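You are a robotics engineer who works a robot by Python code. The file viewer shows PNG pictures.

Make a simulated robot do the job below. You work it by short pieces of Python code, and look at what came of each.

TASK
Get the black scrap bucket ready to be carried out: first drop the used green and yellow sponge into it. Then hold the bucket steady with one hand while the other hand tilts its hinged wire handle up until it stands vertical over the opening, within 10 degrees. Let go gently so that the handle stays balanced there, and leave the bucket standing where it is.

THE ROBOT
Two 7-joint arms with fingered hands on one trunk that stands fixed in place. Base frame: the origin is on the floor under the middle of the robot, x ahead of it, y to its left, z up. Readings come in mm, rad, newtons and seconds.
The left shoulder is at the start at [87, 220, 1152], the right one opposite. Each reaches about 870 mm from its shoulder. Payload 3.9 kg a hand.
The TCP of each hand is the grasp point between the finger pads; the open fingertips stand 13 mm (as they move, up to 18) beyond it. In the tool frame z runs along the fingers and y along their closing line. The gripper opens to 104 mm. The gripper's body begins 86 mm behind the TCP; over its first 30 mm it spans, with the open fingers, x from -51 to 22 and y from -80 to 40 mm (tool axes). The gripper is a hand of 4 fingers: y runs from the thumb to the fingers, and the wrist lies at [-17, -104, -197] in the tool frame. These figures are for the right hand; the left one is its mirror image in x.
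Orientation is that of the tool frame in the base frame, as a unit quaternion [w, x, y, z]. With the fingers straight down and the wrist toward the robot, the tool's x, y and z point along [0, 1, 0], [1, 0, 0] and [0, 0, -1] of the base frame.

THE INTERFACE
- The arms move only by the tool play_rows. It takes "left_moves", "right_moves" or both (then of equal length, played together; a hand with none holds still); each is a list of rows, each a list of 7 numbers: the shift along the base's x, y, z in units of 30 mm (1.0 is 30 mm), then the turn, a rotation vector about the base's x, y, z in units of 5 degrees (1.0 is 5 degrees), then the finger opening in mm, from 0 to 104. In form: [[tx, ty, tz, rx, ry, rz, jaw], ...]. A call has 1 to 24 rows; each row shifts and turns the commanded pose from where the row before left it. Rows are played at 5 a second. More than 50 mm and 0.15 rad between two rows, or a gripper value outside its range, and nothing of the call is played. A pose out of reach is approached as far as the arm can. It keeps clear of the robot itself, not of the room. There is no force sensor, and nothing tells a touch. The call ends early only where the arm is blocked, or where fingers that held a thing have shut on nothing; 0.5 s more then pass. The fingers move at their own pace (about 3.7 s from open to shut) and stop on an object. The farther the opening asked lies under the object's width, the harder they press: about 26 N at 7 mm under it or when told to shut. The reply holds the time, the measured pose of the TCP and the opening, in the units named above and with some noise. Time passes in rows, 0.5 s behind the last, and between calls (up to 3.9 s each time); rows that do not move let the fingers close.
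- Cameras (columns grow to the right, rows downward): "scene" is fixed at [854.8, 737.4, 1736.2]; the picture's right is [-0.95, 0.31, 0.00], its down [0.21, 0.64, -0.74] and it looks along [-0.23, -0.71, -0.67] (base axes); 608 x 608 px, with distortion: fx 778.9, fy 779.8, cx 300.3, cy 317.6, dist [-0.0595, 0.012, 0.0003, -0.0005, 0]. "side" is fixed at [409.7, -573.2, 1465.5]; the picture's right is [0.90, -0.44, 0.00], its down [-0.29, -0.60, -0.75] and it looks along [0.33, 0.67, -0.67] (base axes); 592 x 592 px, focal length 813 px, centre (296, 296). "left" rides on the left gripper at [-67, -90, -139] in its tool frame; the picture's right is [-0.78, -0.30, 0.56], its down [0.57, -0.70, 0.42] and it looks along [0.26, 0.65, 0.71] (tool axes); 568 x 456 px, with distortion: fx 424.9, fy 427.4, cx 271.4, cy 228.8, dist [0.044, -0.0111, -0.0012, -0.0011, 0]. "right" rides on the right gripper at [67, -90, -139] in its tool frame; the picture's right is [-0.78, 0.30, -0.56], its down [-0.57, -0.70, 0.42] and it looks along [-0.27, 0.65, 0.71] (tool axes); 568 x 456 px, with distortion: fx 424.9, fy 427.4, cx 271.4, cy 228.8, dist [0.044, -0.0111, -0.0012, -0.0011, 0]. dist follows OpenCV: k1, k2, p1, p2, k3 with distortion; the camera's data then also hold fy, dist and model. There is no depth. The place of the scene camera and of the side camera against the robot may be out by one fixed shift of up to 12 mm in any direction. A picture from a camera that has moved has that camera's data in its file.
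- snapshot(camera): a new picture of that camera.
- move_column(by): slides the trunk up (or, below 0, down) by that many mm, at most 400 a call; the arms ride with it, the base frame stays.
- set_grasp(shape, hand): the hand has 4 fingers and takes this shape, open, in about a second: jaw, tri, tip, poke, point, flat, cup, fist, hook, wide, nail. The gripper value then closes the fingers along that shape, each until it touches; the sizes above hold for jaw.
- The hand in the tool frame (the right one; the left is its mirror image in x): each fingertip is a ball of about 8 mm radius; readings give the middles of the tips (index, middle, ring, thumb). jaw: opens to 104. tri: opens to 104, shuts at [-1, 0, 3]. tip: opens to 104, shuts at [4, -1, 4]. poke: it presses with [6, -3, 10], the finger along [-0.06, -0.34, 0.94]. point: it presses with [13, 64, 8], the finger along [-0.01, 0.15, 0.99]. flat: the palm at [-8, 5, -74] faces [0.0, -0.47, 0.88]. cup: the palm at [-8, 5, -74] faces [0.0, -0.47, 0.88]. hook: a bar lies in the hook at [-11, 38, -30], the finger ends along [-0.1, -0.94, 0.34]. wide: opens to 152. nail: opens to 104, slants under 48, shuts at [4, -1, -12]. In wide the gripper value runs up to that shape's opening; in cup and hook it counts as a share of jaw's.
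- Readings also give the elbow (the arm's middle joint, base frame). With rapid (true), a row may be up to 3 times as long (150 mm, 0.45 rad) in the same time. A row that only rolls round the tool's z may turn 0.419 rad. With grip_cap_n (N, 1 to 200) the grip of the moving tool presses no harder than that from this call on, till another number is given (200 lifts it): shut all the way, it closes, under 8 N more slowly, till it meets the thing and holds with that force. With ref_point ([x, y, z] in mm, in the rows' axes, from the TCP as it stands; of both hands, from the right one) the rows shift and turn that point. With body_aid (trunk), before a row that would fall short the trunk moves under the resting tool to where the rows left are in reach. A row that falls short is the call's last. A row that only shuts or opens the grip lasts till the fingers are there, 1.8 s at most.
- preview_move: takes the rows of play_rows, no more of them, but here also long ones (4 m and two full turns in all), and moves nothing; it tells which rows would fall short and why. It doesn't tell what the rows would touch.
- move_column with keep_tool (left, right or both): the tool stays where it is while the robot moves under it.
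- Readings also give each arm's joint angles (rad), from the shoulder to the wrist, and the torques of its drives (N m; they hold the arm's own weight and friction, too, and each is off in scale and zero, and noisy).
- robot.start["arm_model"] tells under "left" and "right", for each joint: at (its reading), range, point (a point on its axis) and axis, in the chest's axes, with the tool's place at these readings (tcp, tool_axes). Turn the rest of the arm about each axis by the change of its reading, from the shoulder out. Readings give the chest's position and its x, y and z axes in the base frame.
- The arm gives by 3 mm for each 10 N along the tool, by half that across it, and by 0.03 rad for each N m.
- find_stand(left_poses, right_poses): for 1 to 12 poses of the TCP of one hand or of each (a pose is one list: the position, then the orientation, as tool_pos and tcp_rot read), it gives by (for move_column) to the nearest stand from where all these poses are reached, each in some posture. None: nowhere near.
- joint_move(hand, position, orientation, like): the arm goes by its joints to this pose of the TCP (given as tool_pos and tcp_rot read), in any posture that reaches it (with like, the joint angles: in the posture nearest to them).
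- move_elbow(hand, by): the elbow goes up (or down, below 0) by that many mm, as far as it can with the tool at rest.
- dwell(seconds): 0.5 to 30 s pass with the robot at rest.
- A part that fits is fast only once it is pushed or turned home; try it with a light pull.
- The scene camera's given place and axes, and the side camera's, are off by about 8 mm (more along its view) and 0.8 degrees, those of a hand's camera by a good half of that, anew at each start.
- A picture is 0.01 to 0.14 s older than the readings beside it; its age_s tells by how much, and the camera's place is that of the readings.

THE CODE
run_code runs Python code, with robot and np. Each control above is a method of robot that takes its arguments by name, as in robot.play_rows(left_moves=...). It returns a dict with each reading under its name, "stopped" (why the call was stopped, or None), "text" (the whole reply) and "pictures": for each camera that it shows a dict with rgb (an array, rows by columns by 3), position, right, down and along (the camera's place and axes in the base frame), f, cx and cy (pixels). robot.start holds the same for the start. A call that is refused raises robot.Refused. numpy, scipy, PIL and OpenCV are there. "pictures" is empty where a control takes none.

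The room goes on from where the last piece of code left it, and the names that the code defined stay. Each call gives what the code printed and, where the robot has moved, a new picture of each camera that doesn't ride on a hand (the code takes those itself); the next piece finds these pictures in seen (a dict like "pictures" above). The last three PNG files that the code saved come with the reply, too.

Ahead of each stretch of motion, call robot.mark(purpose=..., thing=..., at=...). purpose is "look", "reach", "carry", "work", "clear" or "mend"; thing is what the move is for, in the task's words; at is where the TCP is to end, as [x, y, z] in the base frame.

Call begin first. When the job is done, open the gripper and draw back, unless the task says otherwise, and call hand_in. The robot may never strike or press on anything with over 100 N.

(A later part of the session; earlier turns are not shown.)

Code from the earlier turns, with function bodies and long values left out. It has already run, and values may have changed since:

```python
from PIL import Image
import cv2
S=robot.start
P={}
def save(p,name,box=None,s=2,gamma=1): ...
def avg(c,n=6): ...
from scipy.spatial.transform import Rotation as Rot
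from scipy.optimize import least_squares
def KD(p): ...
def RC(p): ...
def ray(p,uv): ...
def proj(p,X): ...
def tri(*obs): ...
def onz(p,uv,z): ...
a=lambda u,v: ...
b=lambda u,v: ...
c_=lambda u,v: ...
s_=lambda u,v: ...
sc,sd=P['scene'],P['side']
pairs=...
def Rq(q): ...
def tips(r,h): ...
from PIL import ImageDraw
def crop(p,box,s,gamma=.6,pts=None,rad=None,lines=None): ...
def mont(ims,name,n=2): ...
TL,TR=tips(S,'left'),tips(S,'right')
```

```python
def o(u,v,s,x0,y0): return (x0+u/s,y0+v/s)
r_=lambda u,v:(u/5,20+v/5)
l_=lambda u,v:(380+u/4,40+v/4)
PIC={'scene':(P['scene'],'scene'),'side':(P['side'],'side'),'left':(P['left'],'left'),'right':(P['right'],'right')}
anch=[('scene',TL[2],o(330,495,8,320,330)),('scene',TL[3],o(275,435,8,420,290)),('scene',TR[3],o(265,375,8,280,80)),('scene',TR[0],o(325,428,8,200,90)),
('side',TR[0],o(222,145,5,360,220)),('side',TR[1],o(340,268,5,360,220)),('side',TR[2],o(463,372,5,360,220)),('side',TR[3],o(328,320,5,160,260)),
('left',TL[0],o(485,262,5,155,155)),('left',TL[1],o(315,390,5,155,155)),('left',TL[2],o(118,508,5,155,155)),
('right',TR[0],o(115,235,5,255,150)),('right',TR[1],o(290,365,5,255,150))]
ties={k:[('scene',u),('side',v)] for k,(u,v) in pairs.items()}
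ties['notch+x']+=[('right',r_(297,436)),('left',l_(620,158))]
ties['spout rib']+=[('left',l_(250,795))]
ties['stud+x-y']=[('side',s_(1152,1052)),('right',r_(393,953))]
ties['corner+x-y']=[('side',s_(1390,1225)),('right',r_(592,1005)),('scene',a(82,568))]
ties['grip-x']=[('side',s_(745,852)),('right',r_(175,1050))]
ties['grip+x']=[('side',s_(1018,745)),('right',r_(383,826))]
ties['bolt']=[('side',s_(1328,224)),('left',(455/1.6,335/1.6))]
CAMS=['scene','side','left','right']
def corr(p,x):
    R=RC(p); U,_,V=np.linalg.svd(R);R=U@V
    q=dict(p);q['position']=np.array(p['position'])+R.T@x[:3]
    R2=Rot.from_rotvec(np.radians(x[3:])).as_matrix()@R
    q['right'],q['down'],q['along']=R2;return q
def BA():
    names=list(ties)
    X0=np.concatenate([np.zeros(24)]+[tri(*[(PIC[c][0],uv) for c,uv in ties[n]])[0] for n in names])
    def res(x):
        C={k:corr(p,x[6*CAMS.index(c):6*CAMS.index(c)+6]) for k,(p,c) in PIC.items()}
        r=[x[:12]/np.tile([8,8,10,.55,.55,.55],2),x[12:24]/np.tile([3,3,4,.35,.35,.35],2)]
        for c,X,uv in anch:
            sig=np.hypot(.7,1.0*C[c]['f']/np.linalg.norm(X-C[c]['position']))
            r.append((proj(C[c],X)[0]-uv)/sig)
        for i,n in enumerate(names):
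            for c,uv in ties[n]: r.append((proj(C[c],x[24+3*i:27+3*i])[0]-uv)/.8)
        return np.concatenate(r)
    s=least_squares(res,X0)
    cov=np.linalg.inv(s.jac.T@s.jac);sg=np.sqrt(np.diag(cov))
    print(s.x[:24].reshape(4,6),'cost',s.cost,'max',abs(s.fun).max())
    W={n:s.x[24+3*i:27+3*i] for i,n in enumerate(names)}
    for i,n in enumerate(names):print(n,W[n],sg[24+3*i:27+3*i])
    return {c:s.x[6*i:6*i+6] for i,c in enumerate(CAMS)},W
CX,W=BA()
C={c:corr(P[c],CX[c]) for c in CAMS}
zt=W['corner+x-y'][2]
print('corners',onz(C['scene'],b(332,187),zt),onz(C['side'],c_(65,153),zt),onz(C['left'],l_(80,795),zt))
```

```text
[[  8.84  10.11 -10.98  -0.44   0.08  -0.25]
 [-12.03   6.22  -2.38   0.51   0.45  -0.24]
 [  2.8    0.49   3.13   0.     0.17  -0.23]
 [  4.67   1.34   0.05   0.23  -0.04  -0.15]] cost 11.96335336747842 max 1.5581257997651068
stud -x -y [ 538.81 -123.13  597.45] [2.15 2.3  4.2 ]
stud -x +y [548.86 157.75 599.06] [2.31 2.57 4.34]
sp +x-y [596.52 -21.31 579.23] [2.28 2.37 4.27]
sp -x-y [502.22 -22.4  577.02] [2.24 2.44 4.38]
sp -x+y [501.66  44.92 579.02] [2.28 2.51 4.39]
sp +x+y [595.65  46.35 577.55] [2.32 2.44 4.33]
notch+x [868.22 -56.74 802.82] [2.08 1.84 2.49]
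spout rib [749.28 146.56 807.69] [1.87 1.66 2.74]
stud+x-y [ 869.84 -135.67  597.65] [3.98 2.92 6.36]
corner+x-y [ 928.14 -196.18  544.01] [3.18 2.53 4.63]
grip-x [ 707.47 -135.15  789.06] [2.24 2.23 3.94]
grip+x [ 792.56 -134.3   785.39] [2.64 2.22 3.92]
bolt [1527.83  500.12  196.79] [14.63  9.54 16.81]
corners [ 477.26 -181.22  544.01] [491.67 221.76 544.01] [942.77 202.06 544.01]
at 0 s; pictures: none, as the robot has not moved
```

```python
rim={'scene':[a(*x) for x in [(152,470),(165,560),(215,672),(1020,595),(1062,500),(1070,400),(1048,300),(988,212),(900,143),(780,97),(650,82),(500,98),(380,143),(272,223),(202,312)]],
'side':[s_(*x) for x in [(152,450),(175,525),(240,615),(340,685),(470,733),(620,754),(760,745),(880,712),(980,655),(1060,570),(1108,480),(1103,390),(1078,325)]],
'right':[r_(*x) for x in [(10,148),(120,220),(230,320),(320,440),(368,560),(372,660),(345,760),(280,860),(180,945),(20,1010)]],
'left':[l_(*x) for x in [(740,112),(620,137),(500,190),(380,262),(280,360),(720,972),(620,968)]]}
def rr(x):
    return [np.linalg.norm(onz(C[c],uv,x[2])[:2]-x[:2])-x[3] for c in rim for uv in rim[c]]
s=least_squares(rr,[750,5,810,135]);print(s.x,s.fun);BC=s.x
ang=np.linspace(0,2*np.pi,100)
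circ=lambda c,r,z:np.c_[c[0]+r*np.cos(ang),c[1]+r*np.sin(ang),z+0*ang]
print('spout',[onz(C['scene'],a(*x),BC[2]) for x in [(300,745),(450,800),(600,820),(720,822),(830,775),(930,695)]])
print('sponge thick',[ (z,onz(C['side'],c_(460,935),z),onz(C['scene'],b(220,845),z)) for z in (545,550,555)])
L=[circ(BC,BC[3],BC[2])]
mont([crop(C['side'],(225,335,275,405),12,lines=L),crop(C['scene'],(100,440,150,510),12,lines=L),crop(C['scene'],(280,410,330,500),9,lines=L),crop(C['side'],(450,290,500,380),9,lines=L)],'a.png')
for z in (780,785,790,795): print(z,onz(C['side'],s_(162,600),z),onz(C['scene'],a(135,575),z))
```

```text
[749.92  10.4  811.1  136.88] [ 0.66  0.61  3.66  1.98  1.25  0.02  0.57  0.26  0.45  0.03 -0.11  1.47  1.96  0.54 -0.21 -0.56 -0.02  0.69  0.12 -0.97 -1.5  -1.36 -0.89 -1.
 -0.87  2.68  2.28  2.15 -1.6  -1.55 -1.79 -0.92  0.15 -0.06 -0.06  0.32  0.89 -0.81 -0.6   0.72 -1.59 -1.5  -2.85 -1.48 -1.18]
spout [array([860.53,  96.95, 811.1 ]), array([824.26, 127.39, 811.1 ]), array([786.39, 146.39, 811.1 ]), array([755.27, 157.21, 811.1 ]), array([722.58, 152.13, 811.1 ]), array([688.73, 135.64, 811.1 ])]
sponge thick [(545, array([504.32, -19.2 , 545.  ]), array([593.62,  43.24, 545.  ])), (550, array([503.73, -22.22, 550.  ]), array([594.7 ,  46.22, 550.  ])), (555, array([503.14, -25.24, 555.  ]), array([595.78,  49.21, 555.  ]))]
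780 [608.74  21.36 780.  ] [897.56   0.19 780.  ]
785 [607.18  17.01 785.  ] [897.31   4.14 785.  ]
790 [605.63  12.65 790.  ] [897.07   8.08 790.  ]
795 [604.07   8.29 795.  ] [896.83  12.02 795.  ]
at 0 s; pictures: a.png
```

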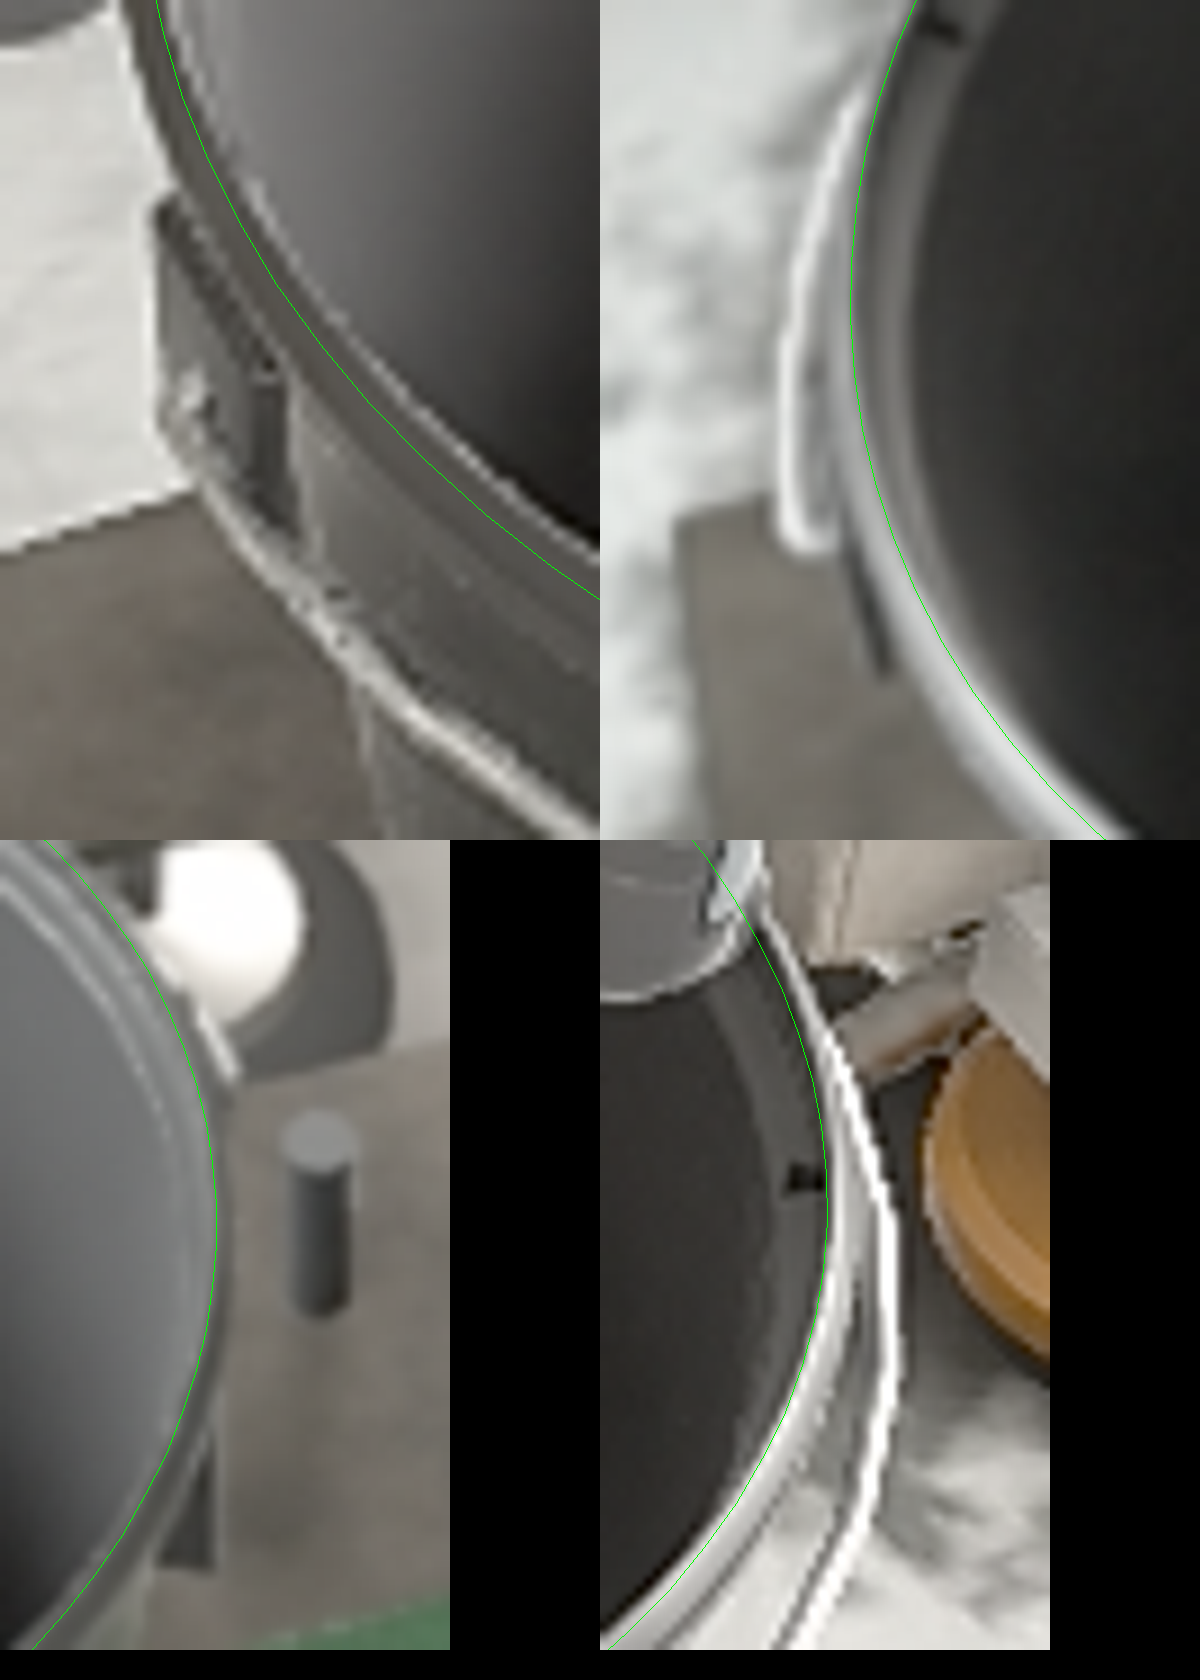

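```python
for uv in [(213,378),(262,368),(312,405),(150,335)]: print(uv,onz(C['scene'],uv,15))
for z in (700,800,900,1000): print(z,[onz(C['scene'],uv,z) for uv in [(190,160),(278,143),(172,153),(148,125),(298,100)]])
def Q(R):
    q=Rot.from_matrix(R).as_quat();return [q[3],q[0],q[1],q[2]]
def frame(y,z):
    z=np.array(z,float);z/=np.linalg.norm(z);y=np.array(y,float);y-=z*(y@z);y/=np.linalg.norm(y)
    return np.c_[np.cross(y,z),y,z]
def RX(d):return Rot.from_euler('x',d,degrees=True).as_matrix()
def RY(d):return Rot.from_euler('y',d,degrees=True).as_matrix()
def RZ(d):return Rot.from_euler('z',d,degrees=True).as_matrix()
AM=S['arm_model']
def fk(h,q,cz):
    m=AM[h];R=np.eye(3);t=np.zeros(3);pts=[]
    for i in range(7):
        p=np.array(m['point'][i]);ax=np.array(m['axis'][i]);ax=ax/np.linalg.norm(ax)
        pts.append(R@p+t)
        Ri=Rot.from_rotvec(ax*(q[i]-m['at'][i])).as_matrix()
        t=t+R@(p-Ri@p);R=R@Ri
    off=np.array([0,0,cz])
    return R@np.array(m['tcp'])+t+off,R@np.array(m['tool_axes']).T,np.array(pts)+off
def ik(h,p,R,cz,q0=None):
    m=AM[h];rg=np.array(m['range']);q0=np.clip(m['at'] if q0 is None else q0,rg[:,0]+.01,rg[:,1]-.01)
    def f(q):
        pp,RR,_=fk(h,q,cz)
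        return np.r_[pp-p,200*Rot.from_matrix(RR@R.T).as_rotvec(),1.0*((q-rg.mean(1))/(rg[:,1]-rg[:,0])*2)**3,.2*(q-q0)]
    s=least_squares(f,q0,bounds=(rg[:,0],rg[:,1]))
    return s.x,np.linalg.norm(s.fun[:6]),fk(h,s.x,cz)[2]
R0=frame([1,0,0],[0,0,-1])
RLs=RZ(-90)@R0; RRt=RZ(90)@R0
poses={'L sponge':('left',[540,12,563],RLs),'L sponge tilt':('left',[540,12,563],RY(-12)@RLs),'L drop':('left',[735,20,830],RZ(-60)@R0),'L rim':('left',[675,120,790],RZ(-55)@R0),
'R sponge':('right',[540,12,563],RRt),
'R grip':('right',[738,-140,790],RX(90)@RRt),'R grip45':('right',[738,-95,895],RX(45)@RRt),'R top':('right',[738,10,940],RRt),'R top30':('right',[738,10,940],RX(30)@RRt)}
for cz in (1000,920,850):
    print(cz)
    for k,(h,p,R) in poses.items():
        q,e,pts=ik(h,np.array(p),R,cz);print(' ',k,q,round(e,1),'elbow',pts[3],'wrist',pts[5])
print(robot.find_stand(left_poses=[list(p)+Q(R) for k,(h,p,R) in poses.items() if h=='left'],right_poses=[list(p)+Q(R) for k,(h,p,R) in poses.items() if h=='right' and 'sponge' not in k])['text'])
```

```text
(213, 378) [ 595.32 -912.77   15.  ]
(262, 368) [ 440.6  -906.95   15.  ]
(312, 405) [ 342.59 -712.47   15.  ]
(150, 335) [  745.87 -1166.89    15.  ]
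700 [array([  572.54, -1038.39,   700.  ]), array([  328.58, -1050.56,   700.  ]), array([  610.28, -1089.8 ,   700.  ]), array([  644.41, -1266.94,   700.  ]), array([  197.98, -1278.24,   700.  ])]
800 [array([ 599.42, -865.35,  800.  ]), array([ 379.  , -876.35,  800.  ]), array([ 633.52, -911.8 ,  800.  ]), array([  664.35, -1071.85,   800.  ]), array([  261.01, -1082.05,   800.  ])]
900 [array([ 626.3 , -692.31,  900.  ]), array([ 429.43, -702.14,  900.  ]), array([ 656.75, -733.8 ,  900.  ]), array([ 684.29, -876.75,  900.  ]), array([ 324.04, -885.86,  900.  ])]
1000 [array([ 653.18, -519.28, 1000.  ]), array([ 479.85, -527.93, 1000.  ]), array([ 679.99, -555.8 , 1000.  ]), array([ 704.23, -681.65, 1000.  ]), array([ 387.07, -689.67, 1000.  ])]
1000
  L sponge [ 0.68  0.52 -0.88  1.49  1.31 -1.08 -0.83] 0.0 elbow [277.07 324.18 814.05] wrist [556.83 116.51 759.54]
  L sponge tilt [ 0.58  0.59 -0.92  1.66  1.09 -0.92 -0.79] 0.0 elbow [251.93 345.78 803.22] wrist [515.6  116.51 758.74]
  L drop [ 1.31  0.43 -0.76  0.95  1.38 -1.23 -0.42] 0.0 elbow [375.12 250.88 970.04] wrist [ 697.32  118.92 1026.54]
  L rim [ 0.99  0.8  -0.73  1.5   1.37 -1.18 -0.24] 0.0 elbow [319.54 373.05 924.53] wrist [628.84 215.25 986.54]
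  R sponge [ 0.75  0.52 -0.99  1.47  1.35 -1.   -0.78] 0.0 elbow [ 293.05 -316.52  827.35] wrist [556.81 -92.4  759.5 ]
  R grip [ 1.14  0.42 -2.28  0.36  1.55  1.72  0.98] 73.6 elbow [ 343.76 -271.3   882.45] wrist [ 654.35 -333.76  727.12]
  R grip45 [ 1.35  0.39  0.19  0.36  1.57 -1.62 -1.42] 19.9 elbow [ 377.02 -257.62  992.92] wrist [ 725.28 -305.94  963.37]
  R top [ 1.71  0.24 -0.65  0.36  1.59 -1.49 -1.08] 27.9 elbow [ 371.89 -164.71 1072.43] wrist [ 714.22 -102.7  1131.28]
  R top30 [ 1.55  0.28 -0.13  0.36  1.58 -1.48 -1.24] 15.5 elbow [ 380.01 -200.25 1037.23] wrist [ 731.74 -180.27 1056.89]
920
  L sponge [ 0.77  0.64 -0.87  1.67  1.39 -1.14 -0.68] 0.0 elbow [292.06 349.44 767.9 ] wrist [556.83 116.51 759.54]
  L sponge tilt [ 0.67  0.69 -0.88  1.84  1.15 -1.02 -0.65] 0.0 elbow [268.44 367.63 754.92] wrist [515.6  116.5  758.74]
  L drop [ 1.47  0.46 -0.76  0.89  1.46 -1.32 -0.4 ] 0.0 elbow [379.79 243.69 936.7 ] wrist [ 697.32  118.92 1026.54]
  L rim [ 1.15  0.87 -0.75  1.5   1.49 -1.26 -0.2 ] 0.0 elbow [329.79 376.85 892.03] wrist [628.84 215.25 986.54]
  R sponge [ 0.85  0.63 -0.97  1.65  1.41 -1.07 -0.64] 0.0 elbow [ 307.06 -340.54  781.82] wrist [556.81 -92.4  759.5 ]
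  R grip [ 1.23  0.45 -2.26  0.36  1.55  1.75  1.09] 52.2 elbow [ 356.15 -271.22  830.67] wrist [ 680.75 -334.19  707.54]
  R grip45 [ 1.46  0.42  0.2   0.36  1.57 -1.65 -1.31] 18.5 elbow [ 377.98 -257.56  948.75] wrist [ 727.21 -306.59  960.07]
  R top [ 1.81  0.28 -0.62  0.36  1.59 -1.54 -1.02] 39.8 elbow [ 364.23 -166.36 1026.68] wrist [ 697.99 -107.15 1124.64]
  R top30 [ 1.66  0.31 -0.12  0.36  1.58 -1.51 -1.14] 21.5 elbow [ 375.95 -200.47  992.89] wrist [ 723.08 -181.59 1053.21]
850
  L sponge [ 0.87  0.73 -0.85  1.77  1.48 -1.2  -0.58] 0.0 elbow [306.36 363.55 732.93] wrist [556.83 116.5  759.54]
  L sponge tilt [ 0.77  0.77 -0.85  1.94  1.25 -1.09 -0.56] 0.0 elbow [285.36 380.5  718.85] wrist [515.6  116.5  758.75]
  L drop [ 1.64  0.42 -0.75  0.71  1.5  -1.4  -0.45] 0.0 elbow [377.71 218.17 914.83] wrist [ 697.32  118.92 1026.54]
  L rim [ 1.31  0.9  -0.77  1.44  1.59 -1.33 -0.18] 0.0 elbow [336.84 371.63 865.01] wrist [628.84 215.25 986.54]
  R sponge [ 0.95  0.71 -0.94  1.75  1.5  -1.13 -0.54] 0.0 elbow [ 319.68 -353.33  746.5 ] wrist [556.81 -92.4  759.5 ]
  R grip [ 1.32  0.48 -2.23  0.36  1.55  1.74  1.18] 37.8 elbow [ 365.15 -271.02  788.15] wrist [ 699.92 -334.29  696.4 ]
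  R grip45 [ 1.56  0.45  0.2   0.36  1.57 -1.65 -1.21] 22.4 elbow [ 375.42 -257.29  909.91] wrist [ 721.62 -306.73  956.75]
  R top [ 1.9   0.32 -0.6   0.36  1.59 -1.57 -0.97] 55.0 elbow [ 354.89 -168.61  984.71] wrist [ 678.12 -112.72 1114.69]
  R top30 [ 1.75  0.34 -0.12  0.36  1.58 -1.51 -1.06] 31.8 elbow [ 369.3  -201.06  952.6 ] wrist [ 708.88 -183.59 1046.79]
by: None
at 0 s; pictures: scene, side
```

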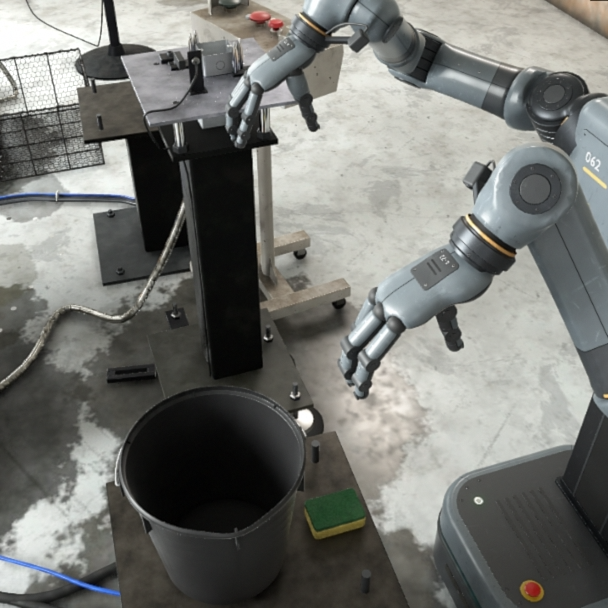

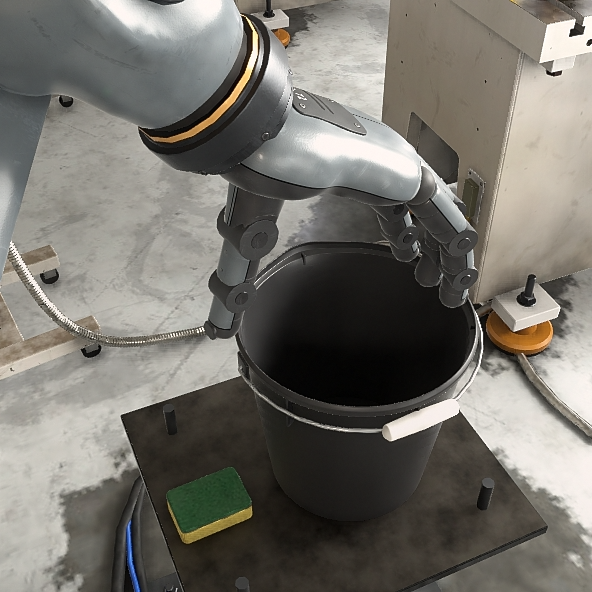

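```python
from scipy.interpolate import CubicSpline,PchipInterpolator
from scipy.spatial.transform import Slerp
HA=np.array([750,10.4,791.])
for yaw in (25,32,40):
  for pit in (0,15):
    Rg=RX(pit)@frame([0,0,1],[np.sin(np.radians(yaw)),np.cos(np.radians(yaw)),0])
    ps=[]
    for th in (0,45,90):
        p=HA+RX(-th)@np.array([-15,-150,0]);R=RX(-th)@Rg;ps.append(list(p)+Q(R))
        q,e,pts=ik('right',p,R,910);print(yaw,pit,th,q,round(e,1),pts[3],pts[5])
    print(robot.find_stand(left_poses=[list(poses[k][1])+Q(poses[k][2]) for k in ('L sponge','L drop','L rim')],right_poses=ps)['text'])
```

```text
25 0 0 [ 1.    0.57 -1.2   0.59  0.69  1.39  0.85] 0.0 [ 333.31 -310.58  793.7 ] [ 667.19 -324.79  686.6 ]
25 0 45 [ 1.01  0.51 -0.02  1.21  1.72 -1.23 -1.14] 0.0 [ 342.52 -314.22  816.89] [ 667.19 -300.44  954.21]
25 0 90 [ 1.66  0.48 -0.77  0.9   1.58 -1.33 -0.96] 0.0 [ 375.4  -233.81  985.46] [ 667.19  -93.99 1126.2 ]
by: None
25 15 0 [ 1.13  0.38 -1.85  0.37  1.53  1.65  0.87] 2.1 [ 348.17 -252.82  795.18] [ 664.39 -291.22  643.45]
25 15 45 [ 0.93  0.38  0.16  1.2   1.78 -1.21 -1.21] 0.0 [ 334.33 -291.09  783.79] [ 667.19 -308.25  899.26]
25 15 90 [ 1.47  0.53 -0.57  1.06  1.58 -1.23 -0.93] 0.0 [ 376.59 -266.49  939.13] [ 667.19 -138.37 1092.87]
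by: None
32 0 0 [ 0.85  0.64 -0.96  0.87  0.56  1.17  0.73] 0.0 [ 306.66 -342.55  772.88] [ 645.14 -315.15  686.59]
32 0 45 [ 0.92  0.51 -0.03  1.37  1.65 -1.11 -1.13] 0.0 [ 328.9  -321.01  793.31] [ 645.12 -293.62  947.39]
32 0 90 [ 1.57  0.57 -0.79  1.12  1.51 -1.23 -0.91] 0.0 [ 374.63 -264.64  967.55] [ 645.12  -94.   1116.55]
by: None
32 15 0 [ 0.84  0.49 -0.91  0.73  0.69  1.31  0.75] 0.0 [ 312.85 -303.    755.6 ] [ 645.14 -282.15  644.72]
32 15 45 [ 0.84  0.37  0.14  1.36  1.72 -1.08 -1.2 ] 0.0 [ 318.92 -294.34  760.22] [ 645.12 -299.9   894.44]
32 15 90 [ 1.39  0.58 -0.59  1.24  1.5  -1.12 -0.88] 0.0 [ 372.05 -288.28  920.19] [ 645.12 -135.87 1083.55]
by: None
40 0 0 [ 0.74  0.68 -0.85  1.09  0.61  0.99  0.54] 0.0 [ 283.68 -361.66  757.62] [ 621.58 -300.94  686.59]
40 0 45 [ 0.83  0.51 -0.05  1.52  1.57 -0.96 -1.12] 0.0 [ 313.15 -328.53  771.94] [ 621.57 -283.57  937.33]
40 0 90 [ 1.49  0.64 -0.8   1.31  1.4  -1.12 -0.86] 0.0 [ 370.89 -290.17  950.3 ] [ 621.57  -94.   1102.34]
by: None
40 15 0 [ 0.71  0.53 -0.77  0.99  0.68  1.1   0.56] 0.0 [ 286.1  -325.09  734.2 ] [ 621.58 -268.42  648.39]
40 15 45 [ 1.06  1.04 -1.08  1.41  0.48  0.55  0.65] 0.0 [ 296.6  -416.98  874.84] [ 621.58 -287.59  887.31]
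40 15 90 [ 1.32  0.64 -0.62  1.41  1.39 -1.   -0.83] 0.0 [ 365.28 -308.53  903.52] [ 621.57 -132.2  1069.82]
by: None
at 0 s; pictures: scene, side
```

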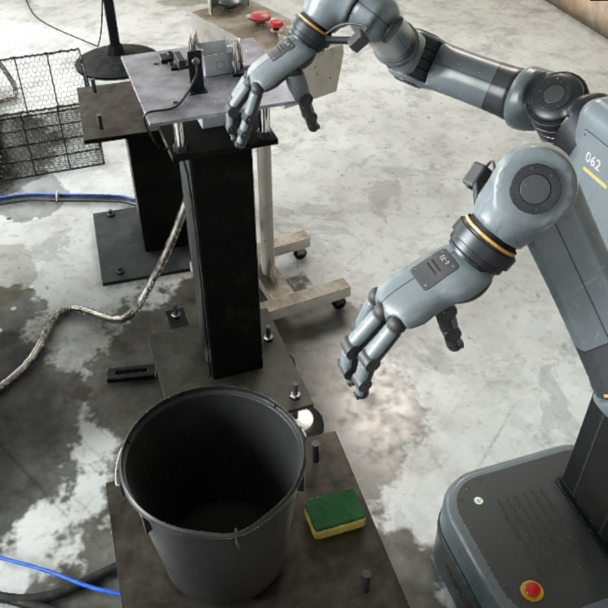

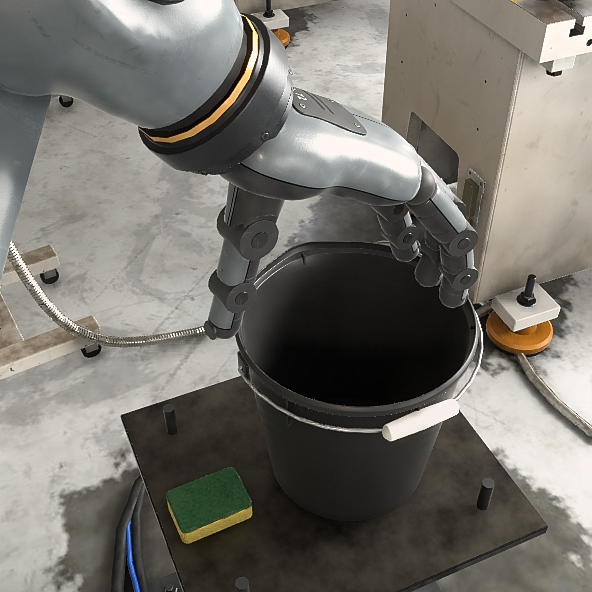

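```python
for k in ('L sponge','L drop','L rim'):
    print(k,robot.find_stand(left_poses=[list(poses[k][1])+Q(poses[k][2])])['text'])
for yaw in (32,45,60):
  for pit in (-20,0):
    Rg=RX(pit)@frame([0,0,1],[np.sin(np.radians(yaw)),np.cos(np.radians(yaw)),0])
    q=None;ps=[]
    for th in range(90,-1,-5):
        p=HA+RX(-th)@np.array([-15,-150,0]);R=RX(-th)@Rg
        q,e,pts=ik('right',p,R,910,q)
        if th in (90,45,20,0):
            ps.append(list(p)+Q(R));print(yaw,pit,th,q,round(e,1),pts[3],robot.find_stand(right_poses=[ps[-1]])['text'])
    print('all',robot.find_stand(right_poses=ps)['text'])
```

```text
L sponge by: -200.0
L drop by: None
L rim by: -100.0
32 -20 90 [ 1.79  0.44 -1.03  0.89  1.51 -1.37 -1.  ] 0.0 [ 369.15 -206.79 1014.25] by: 0.0
32 -20 45 [ 1.09  0.71 -0.34  1.36  1.64 -1.13 -1.06] 0.0 [ 339.97 -350.12  857.04] by: -100.0
32 -20 20 [ 0.81  0.46  0.09  1.31  1.72 -1.16 -1.29] 0.0 [ 311.14 -318.88  762.33] by: -200.0
32 -20 0 [ 0.74  0.26  0.35  1.13  1.87 -1.24 -1.52] 0.0 [ 298.79 -278.79  728.3 ] by: -400.0
all by: None
32 0 90 [ 1.57  0.57 -0.79  1.12  1.51 -1.23 -0.91] 0.0 [ 374.63 -264.64  967.55] by: 0.0
32 0 45 [ 0.92  0.51 -0.03  1.37  1.66 -1.1  -1.13] 0.0 [ 328.74 -322.05  793.84] by: -200.0
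32 0 20 [ 0.76  0.28  0.31  1.24  1.84 -1.17 -1.4 ] 0.0 [ 303.26 -280.56  734.08] by: -300.0
32 0 0 [ 0.77  0.13  0.57  0.96  1.99 -1.31 -1.62] 0.0 [ 301.95 -244.64  724.54] by: -400.0
all by: None
45 -20 90 [ 1.67  0.61 -1.04  1.27  1.35 -1.21 -0.92] 0.0 [ 370.62 -264.23  991.78] by: 0.0
45 -20 45 [ 0.94  0.74 -0.34  1.59  1.47 -0.91 -1.03] 0.0 [ 318.05 -369.46  824.99] by: -100.0
45 -20 20 [ 0.66  0.43  0.07  1.54  1.61 -0.93 -1.32] 0.0 [ 281.18 -320.28  726.36] by: -300.0
45 -20 0 [ 0.58  0.21  0.28  1.38  1.85 -0.98 -1.58] 0.0 [ 262.12 -272.73  691.58] by: -400.0
all by: -200.0
45 0 90 [ 1.45  0.67 -0.81  1.41  1.32 -1.05 -0.83] 0.0 [ 367.72 -303.27  940.57] by: 0.0
45 0 45 [ 0.78  0.52 -0.07  1.59  1.51 -0.86 -1.11] 0.0 [ 303.56 -332.17  760.48] by: -200.0
45 0 20 [ 0.6   0.25  0.23  1.48  1.8  -0.9  -1.44] 0.0 [ 269.75 -279.71  699.72] by: -300.0
45 0 0 [ 0.58  0.06  0.44  1.26  2.05 -1.02 -1.69] 0.0 [ 260.27 -233.75  684.68] by: -400.0
all by: -300.0
60 -20 90 [ 1.53  0.72 -1.02  1.53  1.1  -1.04 -0.89] 0.0 [ 365.22 -306.14  961.2 ] by: 0.0
60 -20 45 [ 0.87  0.9  -0.53  1.78  1.25 -0.51 -0.88] 0.0 [ 290.75 -406.88  828.81] by: -100.0
60 -20 20 [ 0.53  0.46 -0.05  1.72  1.52 -0.59 -1.36] 0.0 [ 249.27 -333.12  703.94] by: -200.0
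60 -20 0 [ 0.44  0.17  0.19  1.57  1.85 -0.69 -1.73] 0.0 [ 227.11 -265.6   665.83] by: -300.0
all by: -200.0
60 0 90 [ 1.34  0.76 -0.86  1.63  1.04 -0.84 -0.74] 0.0 [ 356.21 -334.3   915.47] by: 0.0
60 0 45 [ 0.86  1.02 -0.72  1.78  1.2  -0.04 -0.55] 0.0 [ 275.45 -427.51  841.38] by: -100.0
60 0 20 [ 0.6   0.83 -0.64  1.63  0.85  0.37 -0.16] 0.0 [ 248.37 -404.85  761.23] by: -200.0
60 0 0 [ 0.52  0.61 -0.61  1.45  0.83  0.66 -0.05] 0.0 [ 239.79 -360.29  712.88] by: -300.0
all by: -300.0
at 0 s; pictures: scene, side
```

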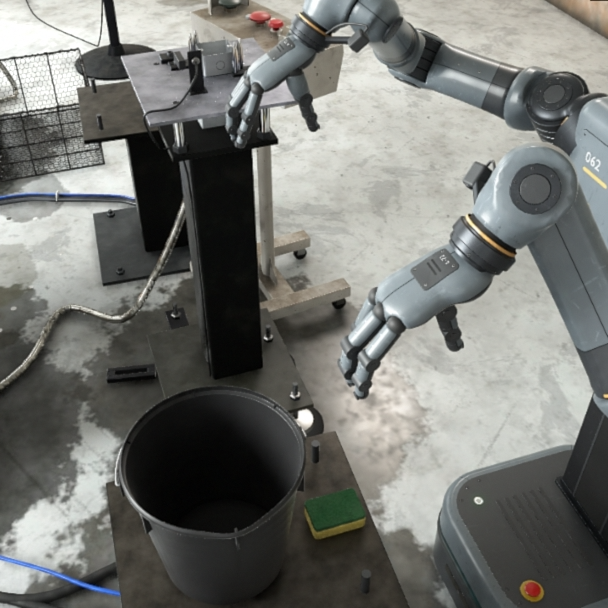

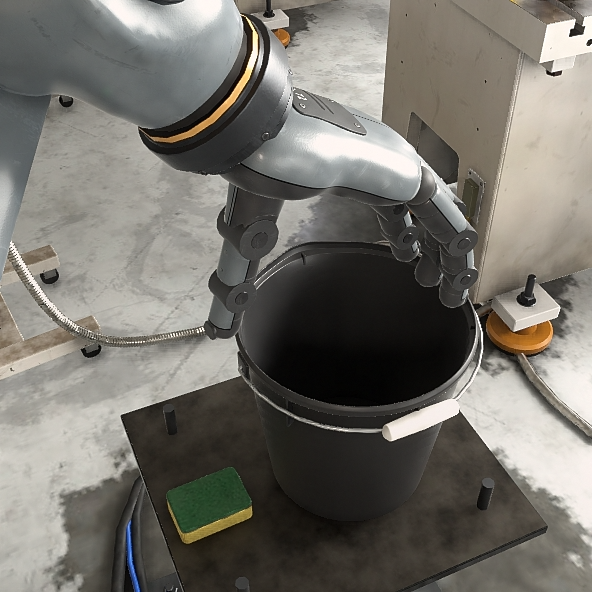

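```python
CMD={h:(np.array(S[h+'_tool_pos'],float),Rq(S[h+'_tcp_rot'])) for h in ('left','right')}
def torows(start,seq):
    p0,Ra=start;rows=[]
    for p,R,g in seq:
        rows.append([float(v) for v in np.r_[(np.array(p)-p0)/30,np.degrees(Rot.from_matrix(R@Ra.T).as_rotvec())/5,g]]);p0,Ra=np.array(p,float),R
    return rows
def RG(yaw,pit): return RX(pit)@frame([0,0,1],[np.sin(np.radians(yaw)),np.cos(np.radians(yaw)),0])
for drop in (220,280):
  for yaw in (30,40,50):
    up=np.array([0,0,drop]);Rg=RG(yaw,0)
    seq=[(np.array([690,-220,800])+up,Rg,60)]+[(HA+up+RX(-th)@np.array([-15,-150,0]),RX(-th)@Rg,60) for th in range(0,91,6)]
    r=robot.preview_move(right_moves=torows(CMD['right'],seq));print(drop,yaw,r['text'])
up=np.array([0,0,250])
RLg=RY(-8)@RLs
seq=[(np.array([520,40,760])+up,RLg,104),(np.array([543,12,571])+up,RLg,104),(np.array([525,20,860])+up,RLg,60),(np.array([730,25,850])+up,RY(-15)@RZ(-65)@R0,60),(np.array([675,120,850])+up,RZ(-55)@R0,60),(np.array([675,120,790])+up,RZ(-55)@R0,60)]
print(robot.preview_move(left_moves=torows(CMD['left'],seq))['text'])
```

```text
220 30 every row is in reach
right fingertips at the last pose, as now bent (base frame): [[726.0, 70.0, 1152.0], [746.0, 71.0, 1163.0], [765.0, 70.0, 1178.0], [736.0, -49.0, 1160.0]]
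220 40 every row is in reach
right fingertips at the last pose, as now bent (base frame): [[728.0, 70.0, 1151.0], [746.0, 71.0, 1165.0], [762.0, 70.0, 1183.0], [736.0, -49.0, 1160.0]]
220 50 every row is in reach
right fingertips at the last pose, as now bent (base frame): [[729.0, 70.0, 1150.0], [745.0, 71.0, 1167.0], [757.0, 70.0, 1188.0], [736.0, -49.0, 1160.0]]
280 30 every row is in reach
right fingertips at the last pose, as now bent (base frame): [[726.0, 70.0, 1212.0], [746.0, 71.0, 1223.0], [765.0, 70.0, 1238.0], [736.0, -49.0, 1220.0]]
280 40 every row is in reach
right fingertips at the last pose, as now bent (base frame): [[728.0, 70.0, 1211.0], [746.0, 71.0, 1225.0], [762.0, 70.0, 1243.0], [736.0, -49.0, 1220.0]]
280 50 every row is in reach
right fingertips at the last pose, as now bent (base frame): [[729.0, 70.0, 1210.0], [745.0, 71.0, 1227.0], [757.0, 70.0, 1248.0], [736.0, -49.0, 1220.0]]
every row is in reach
left fingertips at the last pose, as now bent (base frame): [[700.0, 64.0, 1038.0], [719.0, 77.0, 1037.0], [739.0, 91.0, 1041.0], [641.0, 169.0, 1040.0]]
at 0 s; pictures: scene, side
```

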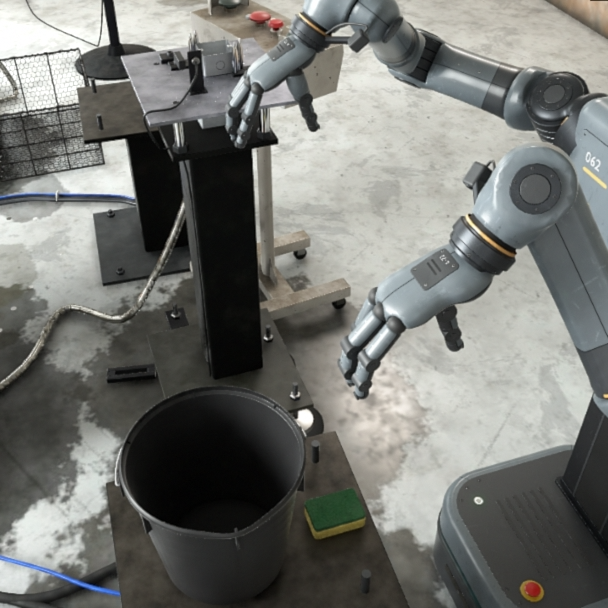

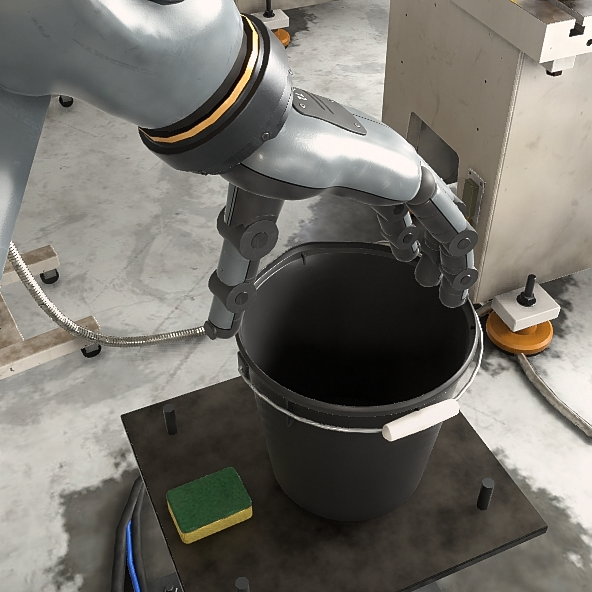

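```python
robot.mark(purpose='reach',thing='green and yellow sponge',at=[543,12,571])
r=robot.move_column(by=-240);print(r['text']);LAST=r
for h in CMD: CMD[h]=(CMD[h][0]+[0,0,-240],CMD[h][1])
P1={c:avg(c,4) for c in CAMS};R1=r
C1={c:corr(P1[c],CX[c]) for c in CAMS}
TT=np.r_[tips(r,'left'),tips(r,'right')]
mont([crop(C1['left'],(0,0,568,456),1.4,lines=L),crop(C1['right'],(0,0,568,456),1.4,lines=L)],'a.png')
def tipcrop(p,T,half=40,s=8):
    uv=proj(p,T).mean(0).round().astype(int);box=(uv[0]-half,uv[1]-half,uv[0]+half,uv[1]+half);print('box',box)
    return crop(p,box,s,pts=T,rad=8)
mont([tipcrop(C1['scene'],TT[:4],64,5),tipcrop(C1['scene'],TT[4:],64,5),tipcrop(C1['side'],TT[:4],64,5),tipcrop(C1['side'],TT[4:7],64,5)],'b.png')
```

```text
t: 3.7
left_tool_pos: [570.1, 232.7, 925.1]
left_tcp_rot: [0.0, 0.707, 0.707, 0.0]
left_grip_width: 104.0
left_shape: jaw
left_fingertips: [[-12.1, 58.7, 3.2], [10.6, 59.8, 4.2], [34.8, 59.7, -0.5], [-0.4, -60.6, 0.1]]
left_joint angles: [0.967, 0.843, -0.178, 1.998, 0.923, -2.012, 0.724]
left_joint torques: [14.84, 8.21, 7.76, 2.74, -1.09, 0.36, 0.19]
left_elbow: [309.3, 394.5, 840.9]
right_tool_pos: [554.3, -276.5, 923.5]
right_tcp_rot: [-0.001, 0.707, 0.707, 0.0]
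right_grip_width: 103.4
right_shape: jaw
right_fingertips: [[11.9, 59.6, 3.5], [-10.6, 60.9, 4.2], [-35.8, 60.1, 0.2], [0.0, -60.3, 2.0]]
right_joint angles: [0.932, 1.335, -0.295, 2.059, 1.311, -1.677, 0.799]
right_joint torques: [12.63, 8.28, 7.65, 0.66, -1.43, 0.75, 0.24]
right_elbow: [228.1, -474.9, 919.2]
trunk travel left (down, up): [-357.0, 583.0]
chest position: [-0.7, 0.1, 903.8]
chest axes: [[1.0, 0.0, 0.0001], [0.0, 1.0, 0.0], [-0.0001, 0.0, 1.0]]
box (np.int64(303), np.int64(442), np.int64(431), np.int64(570))
box (np.int64(198), np.int64(196), np.int64(326), np.int64(324))
box (np.int64(90), np.int64(106), np.int64(218), np.int64(234))
box (np.int64(332), np.int64(446), np.int64(460), np.int64(574))
at 4 s; pictures: scene, side, a.png, b.png
```

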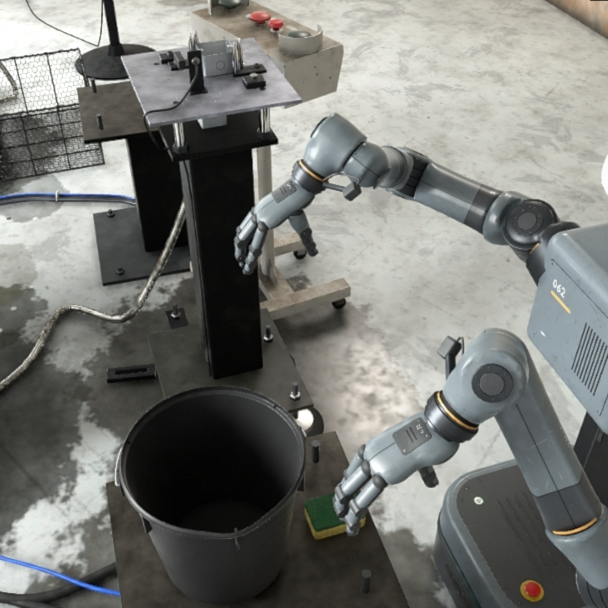

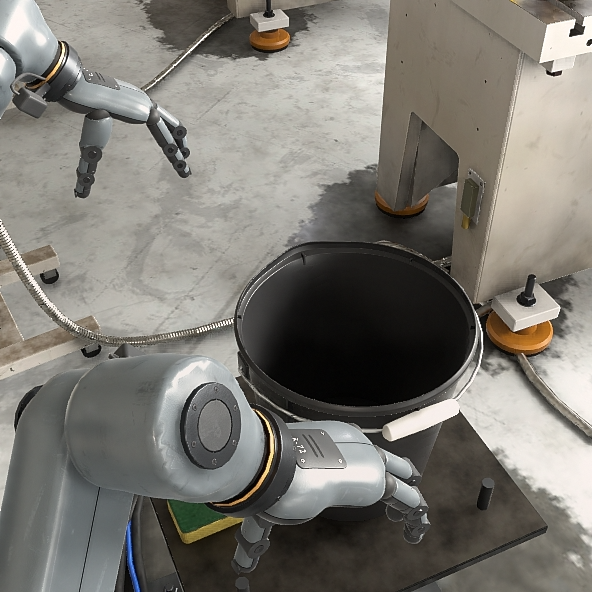

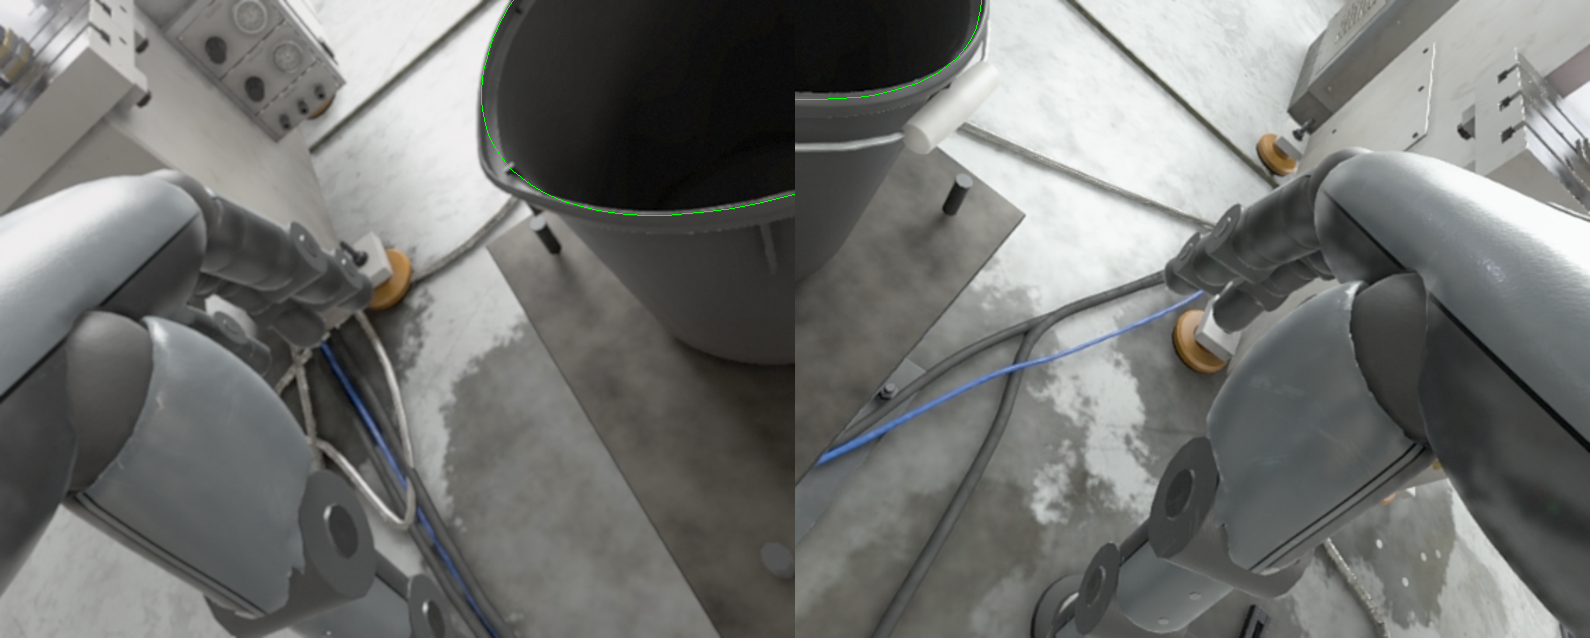

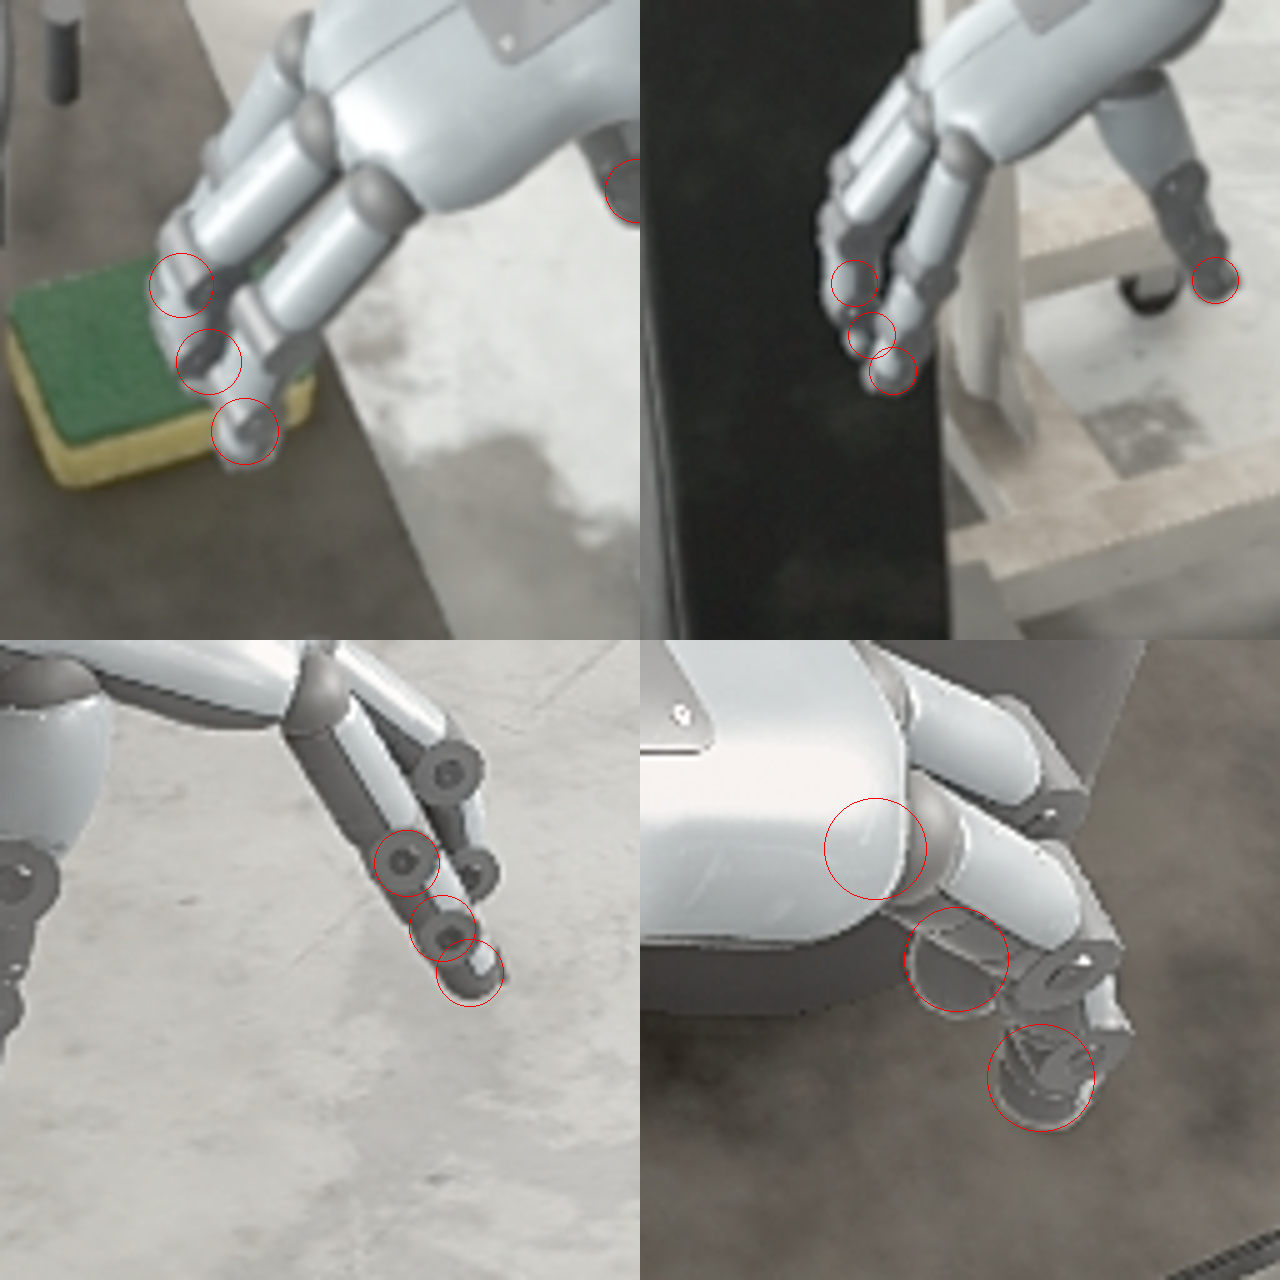

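```python
crop(C1['right'],(0,0,180,180),7,gamma=.8,lines=L,pts=[W['grip-x'],W['grip+x'],W['stud+x-y'],W['corner+x-y']]).save('a.png')
crop(C1['left'],(320,0,568,430),3.5,gamma=.5,lines=L,pts=[W['spout rib'],W['stud -x +y']]).save('b.png')
crop(C1['side'],(370,385,470,455),12,gamma=1.2,lines=L,pts=[W['grip-x'],W['grip+x']]).save('c.png')
```

```text
at 4 s; pictures: a.png, b.png, c.png
```

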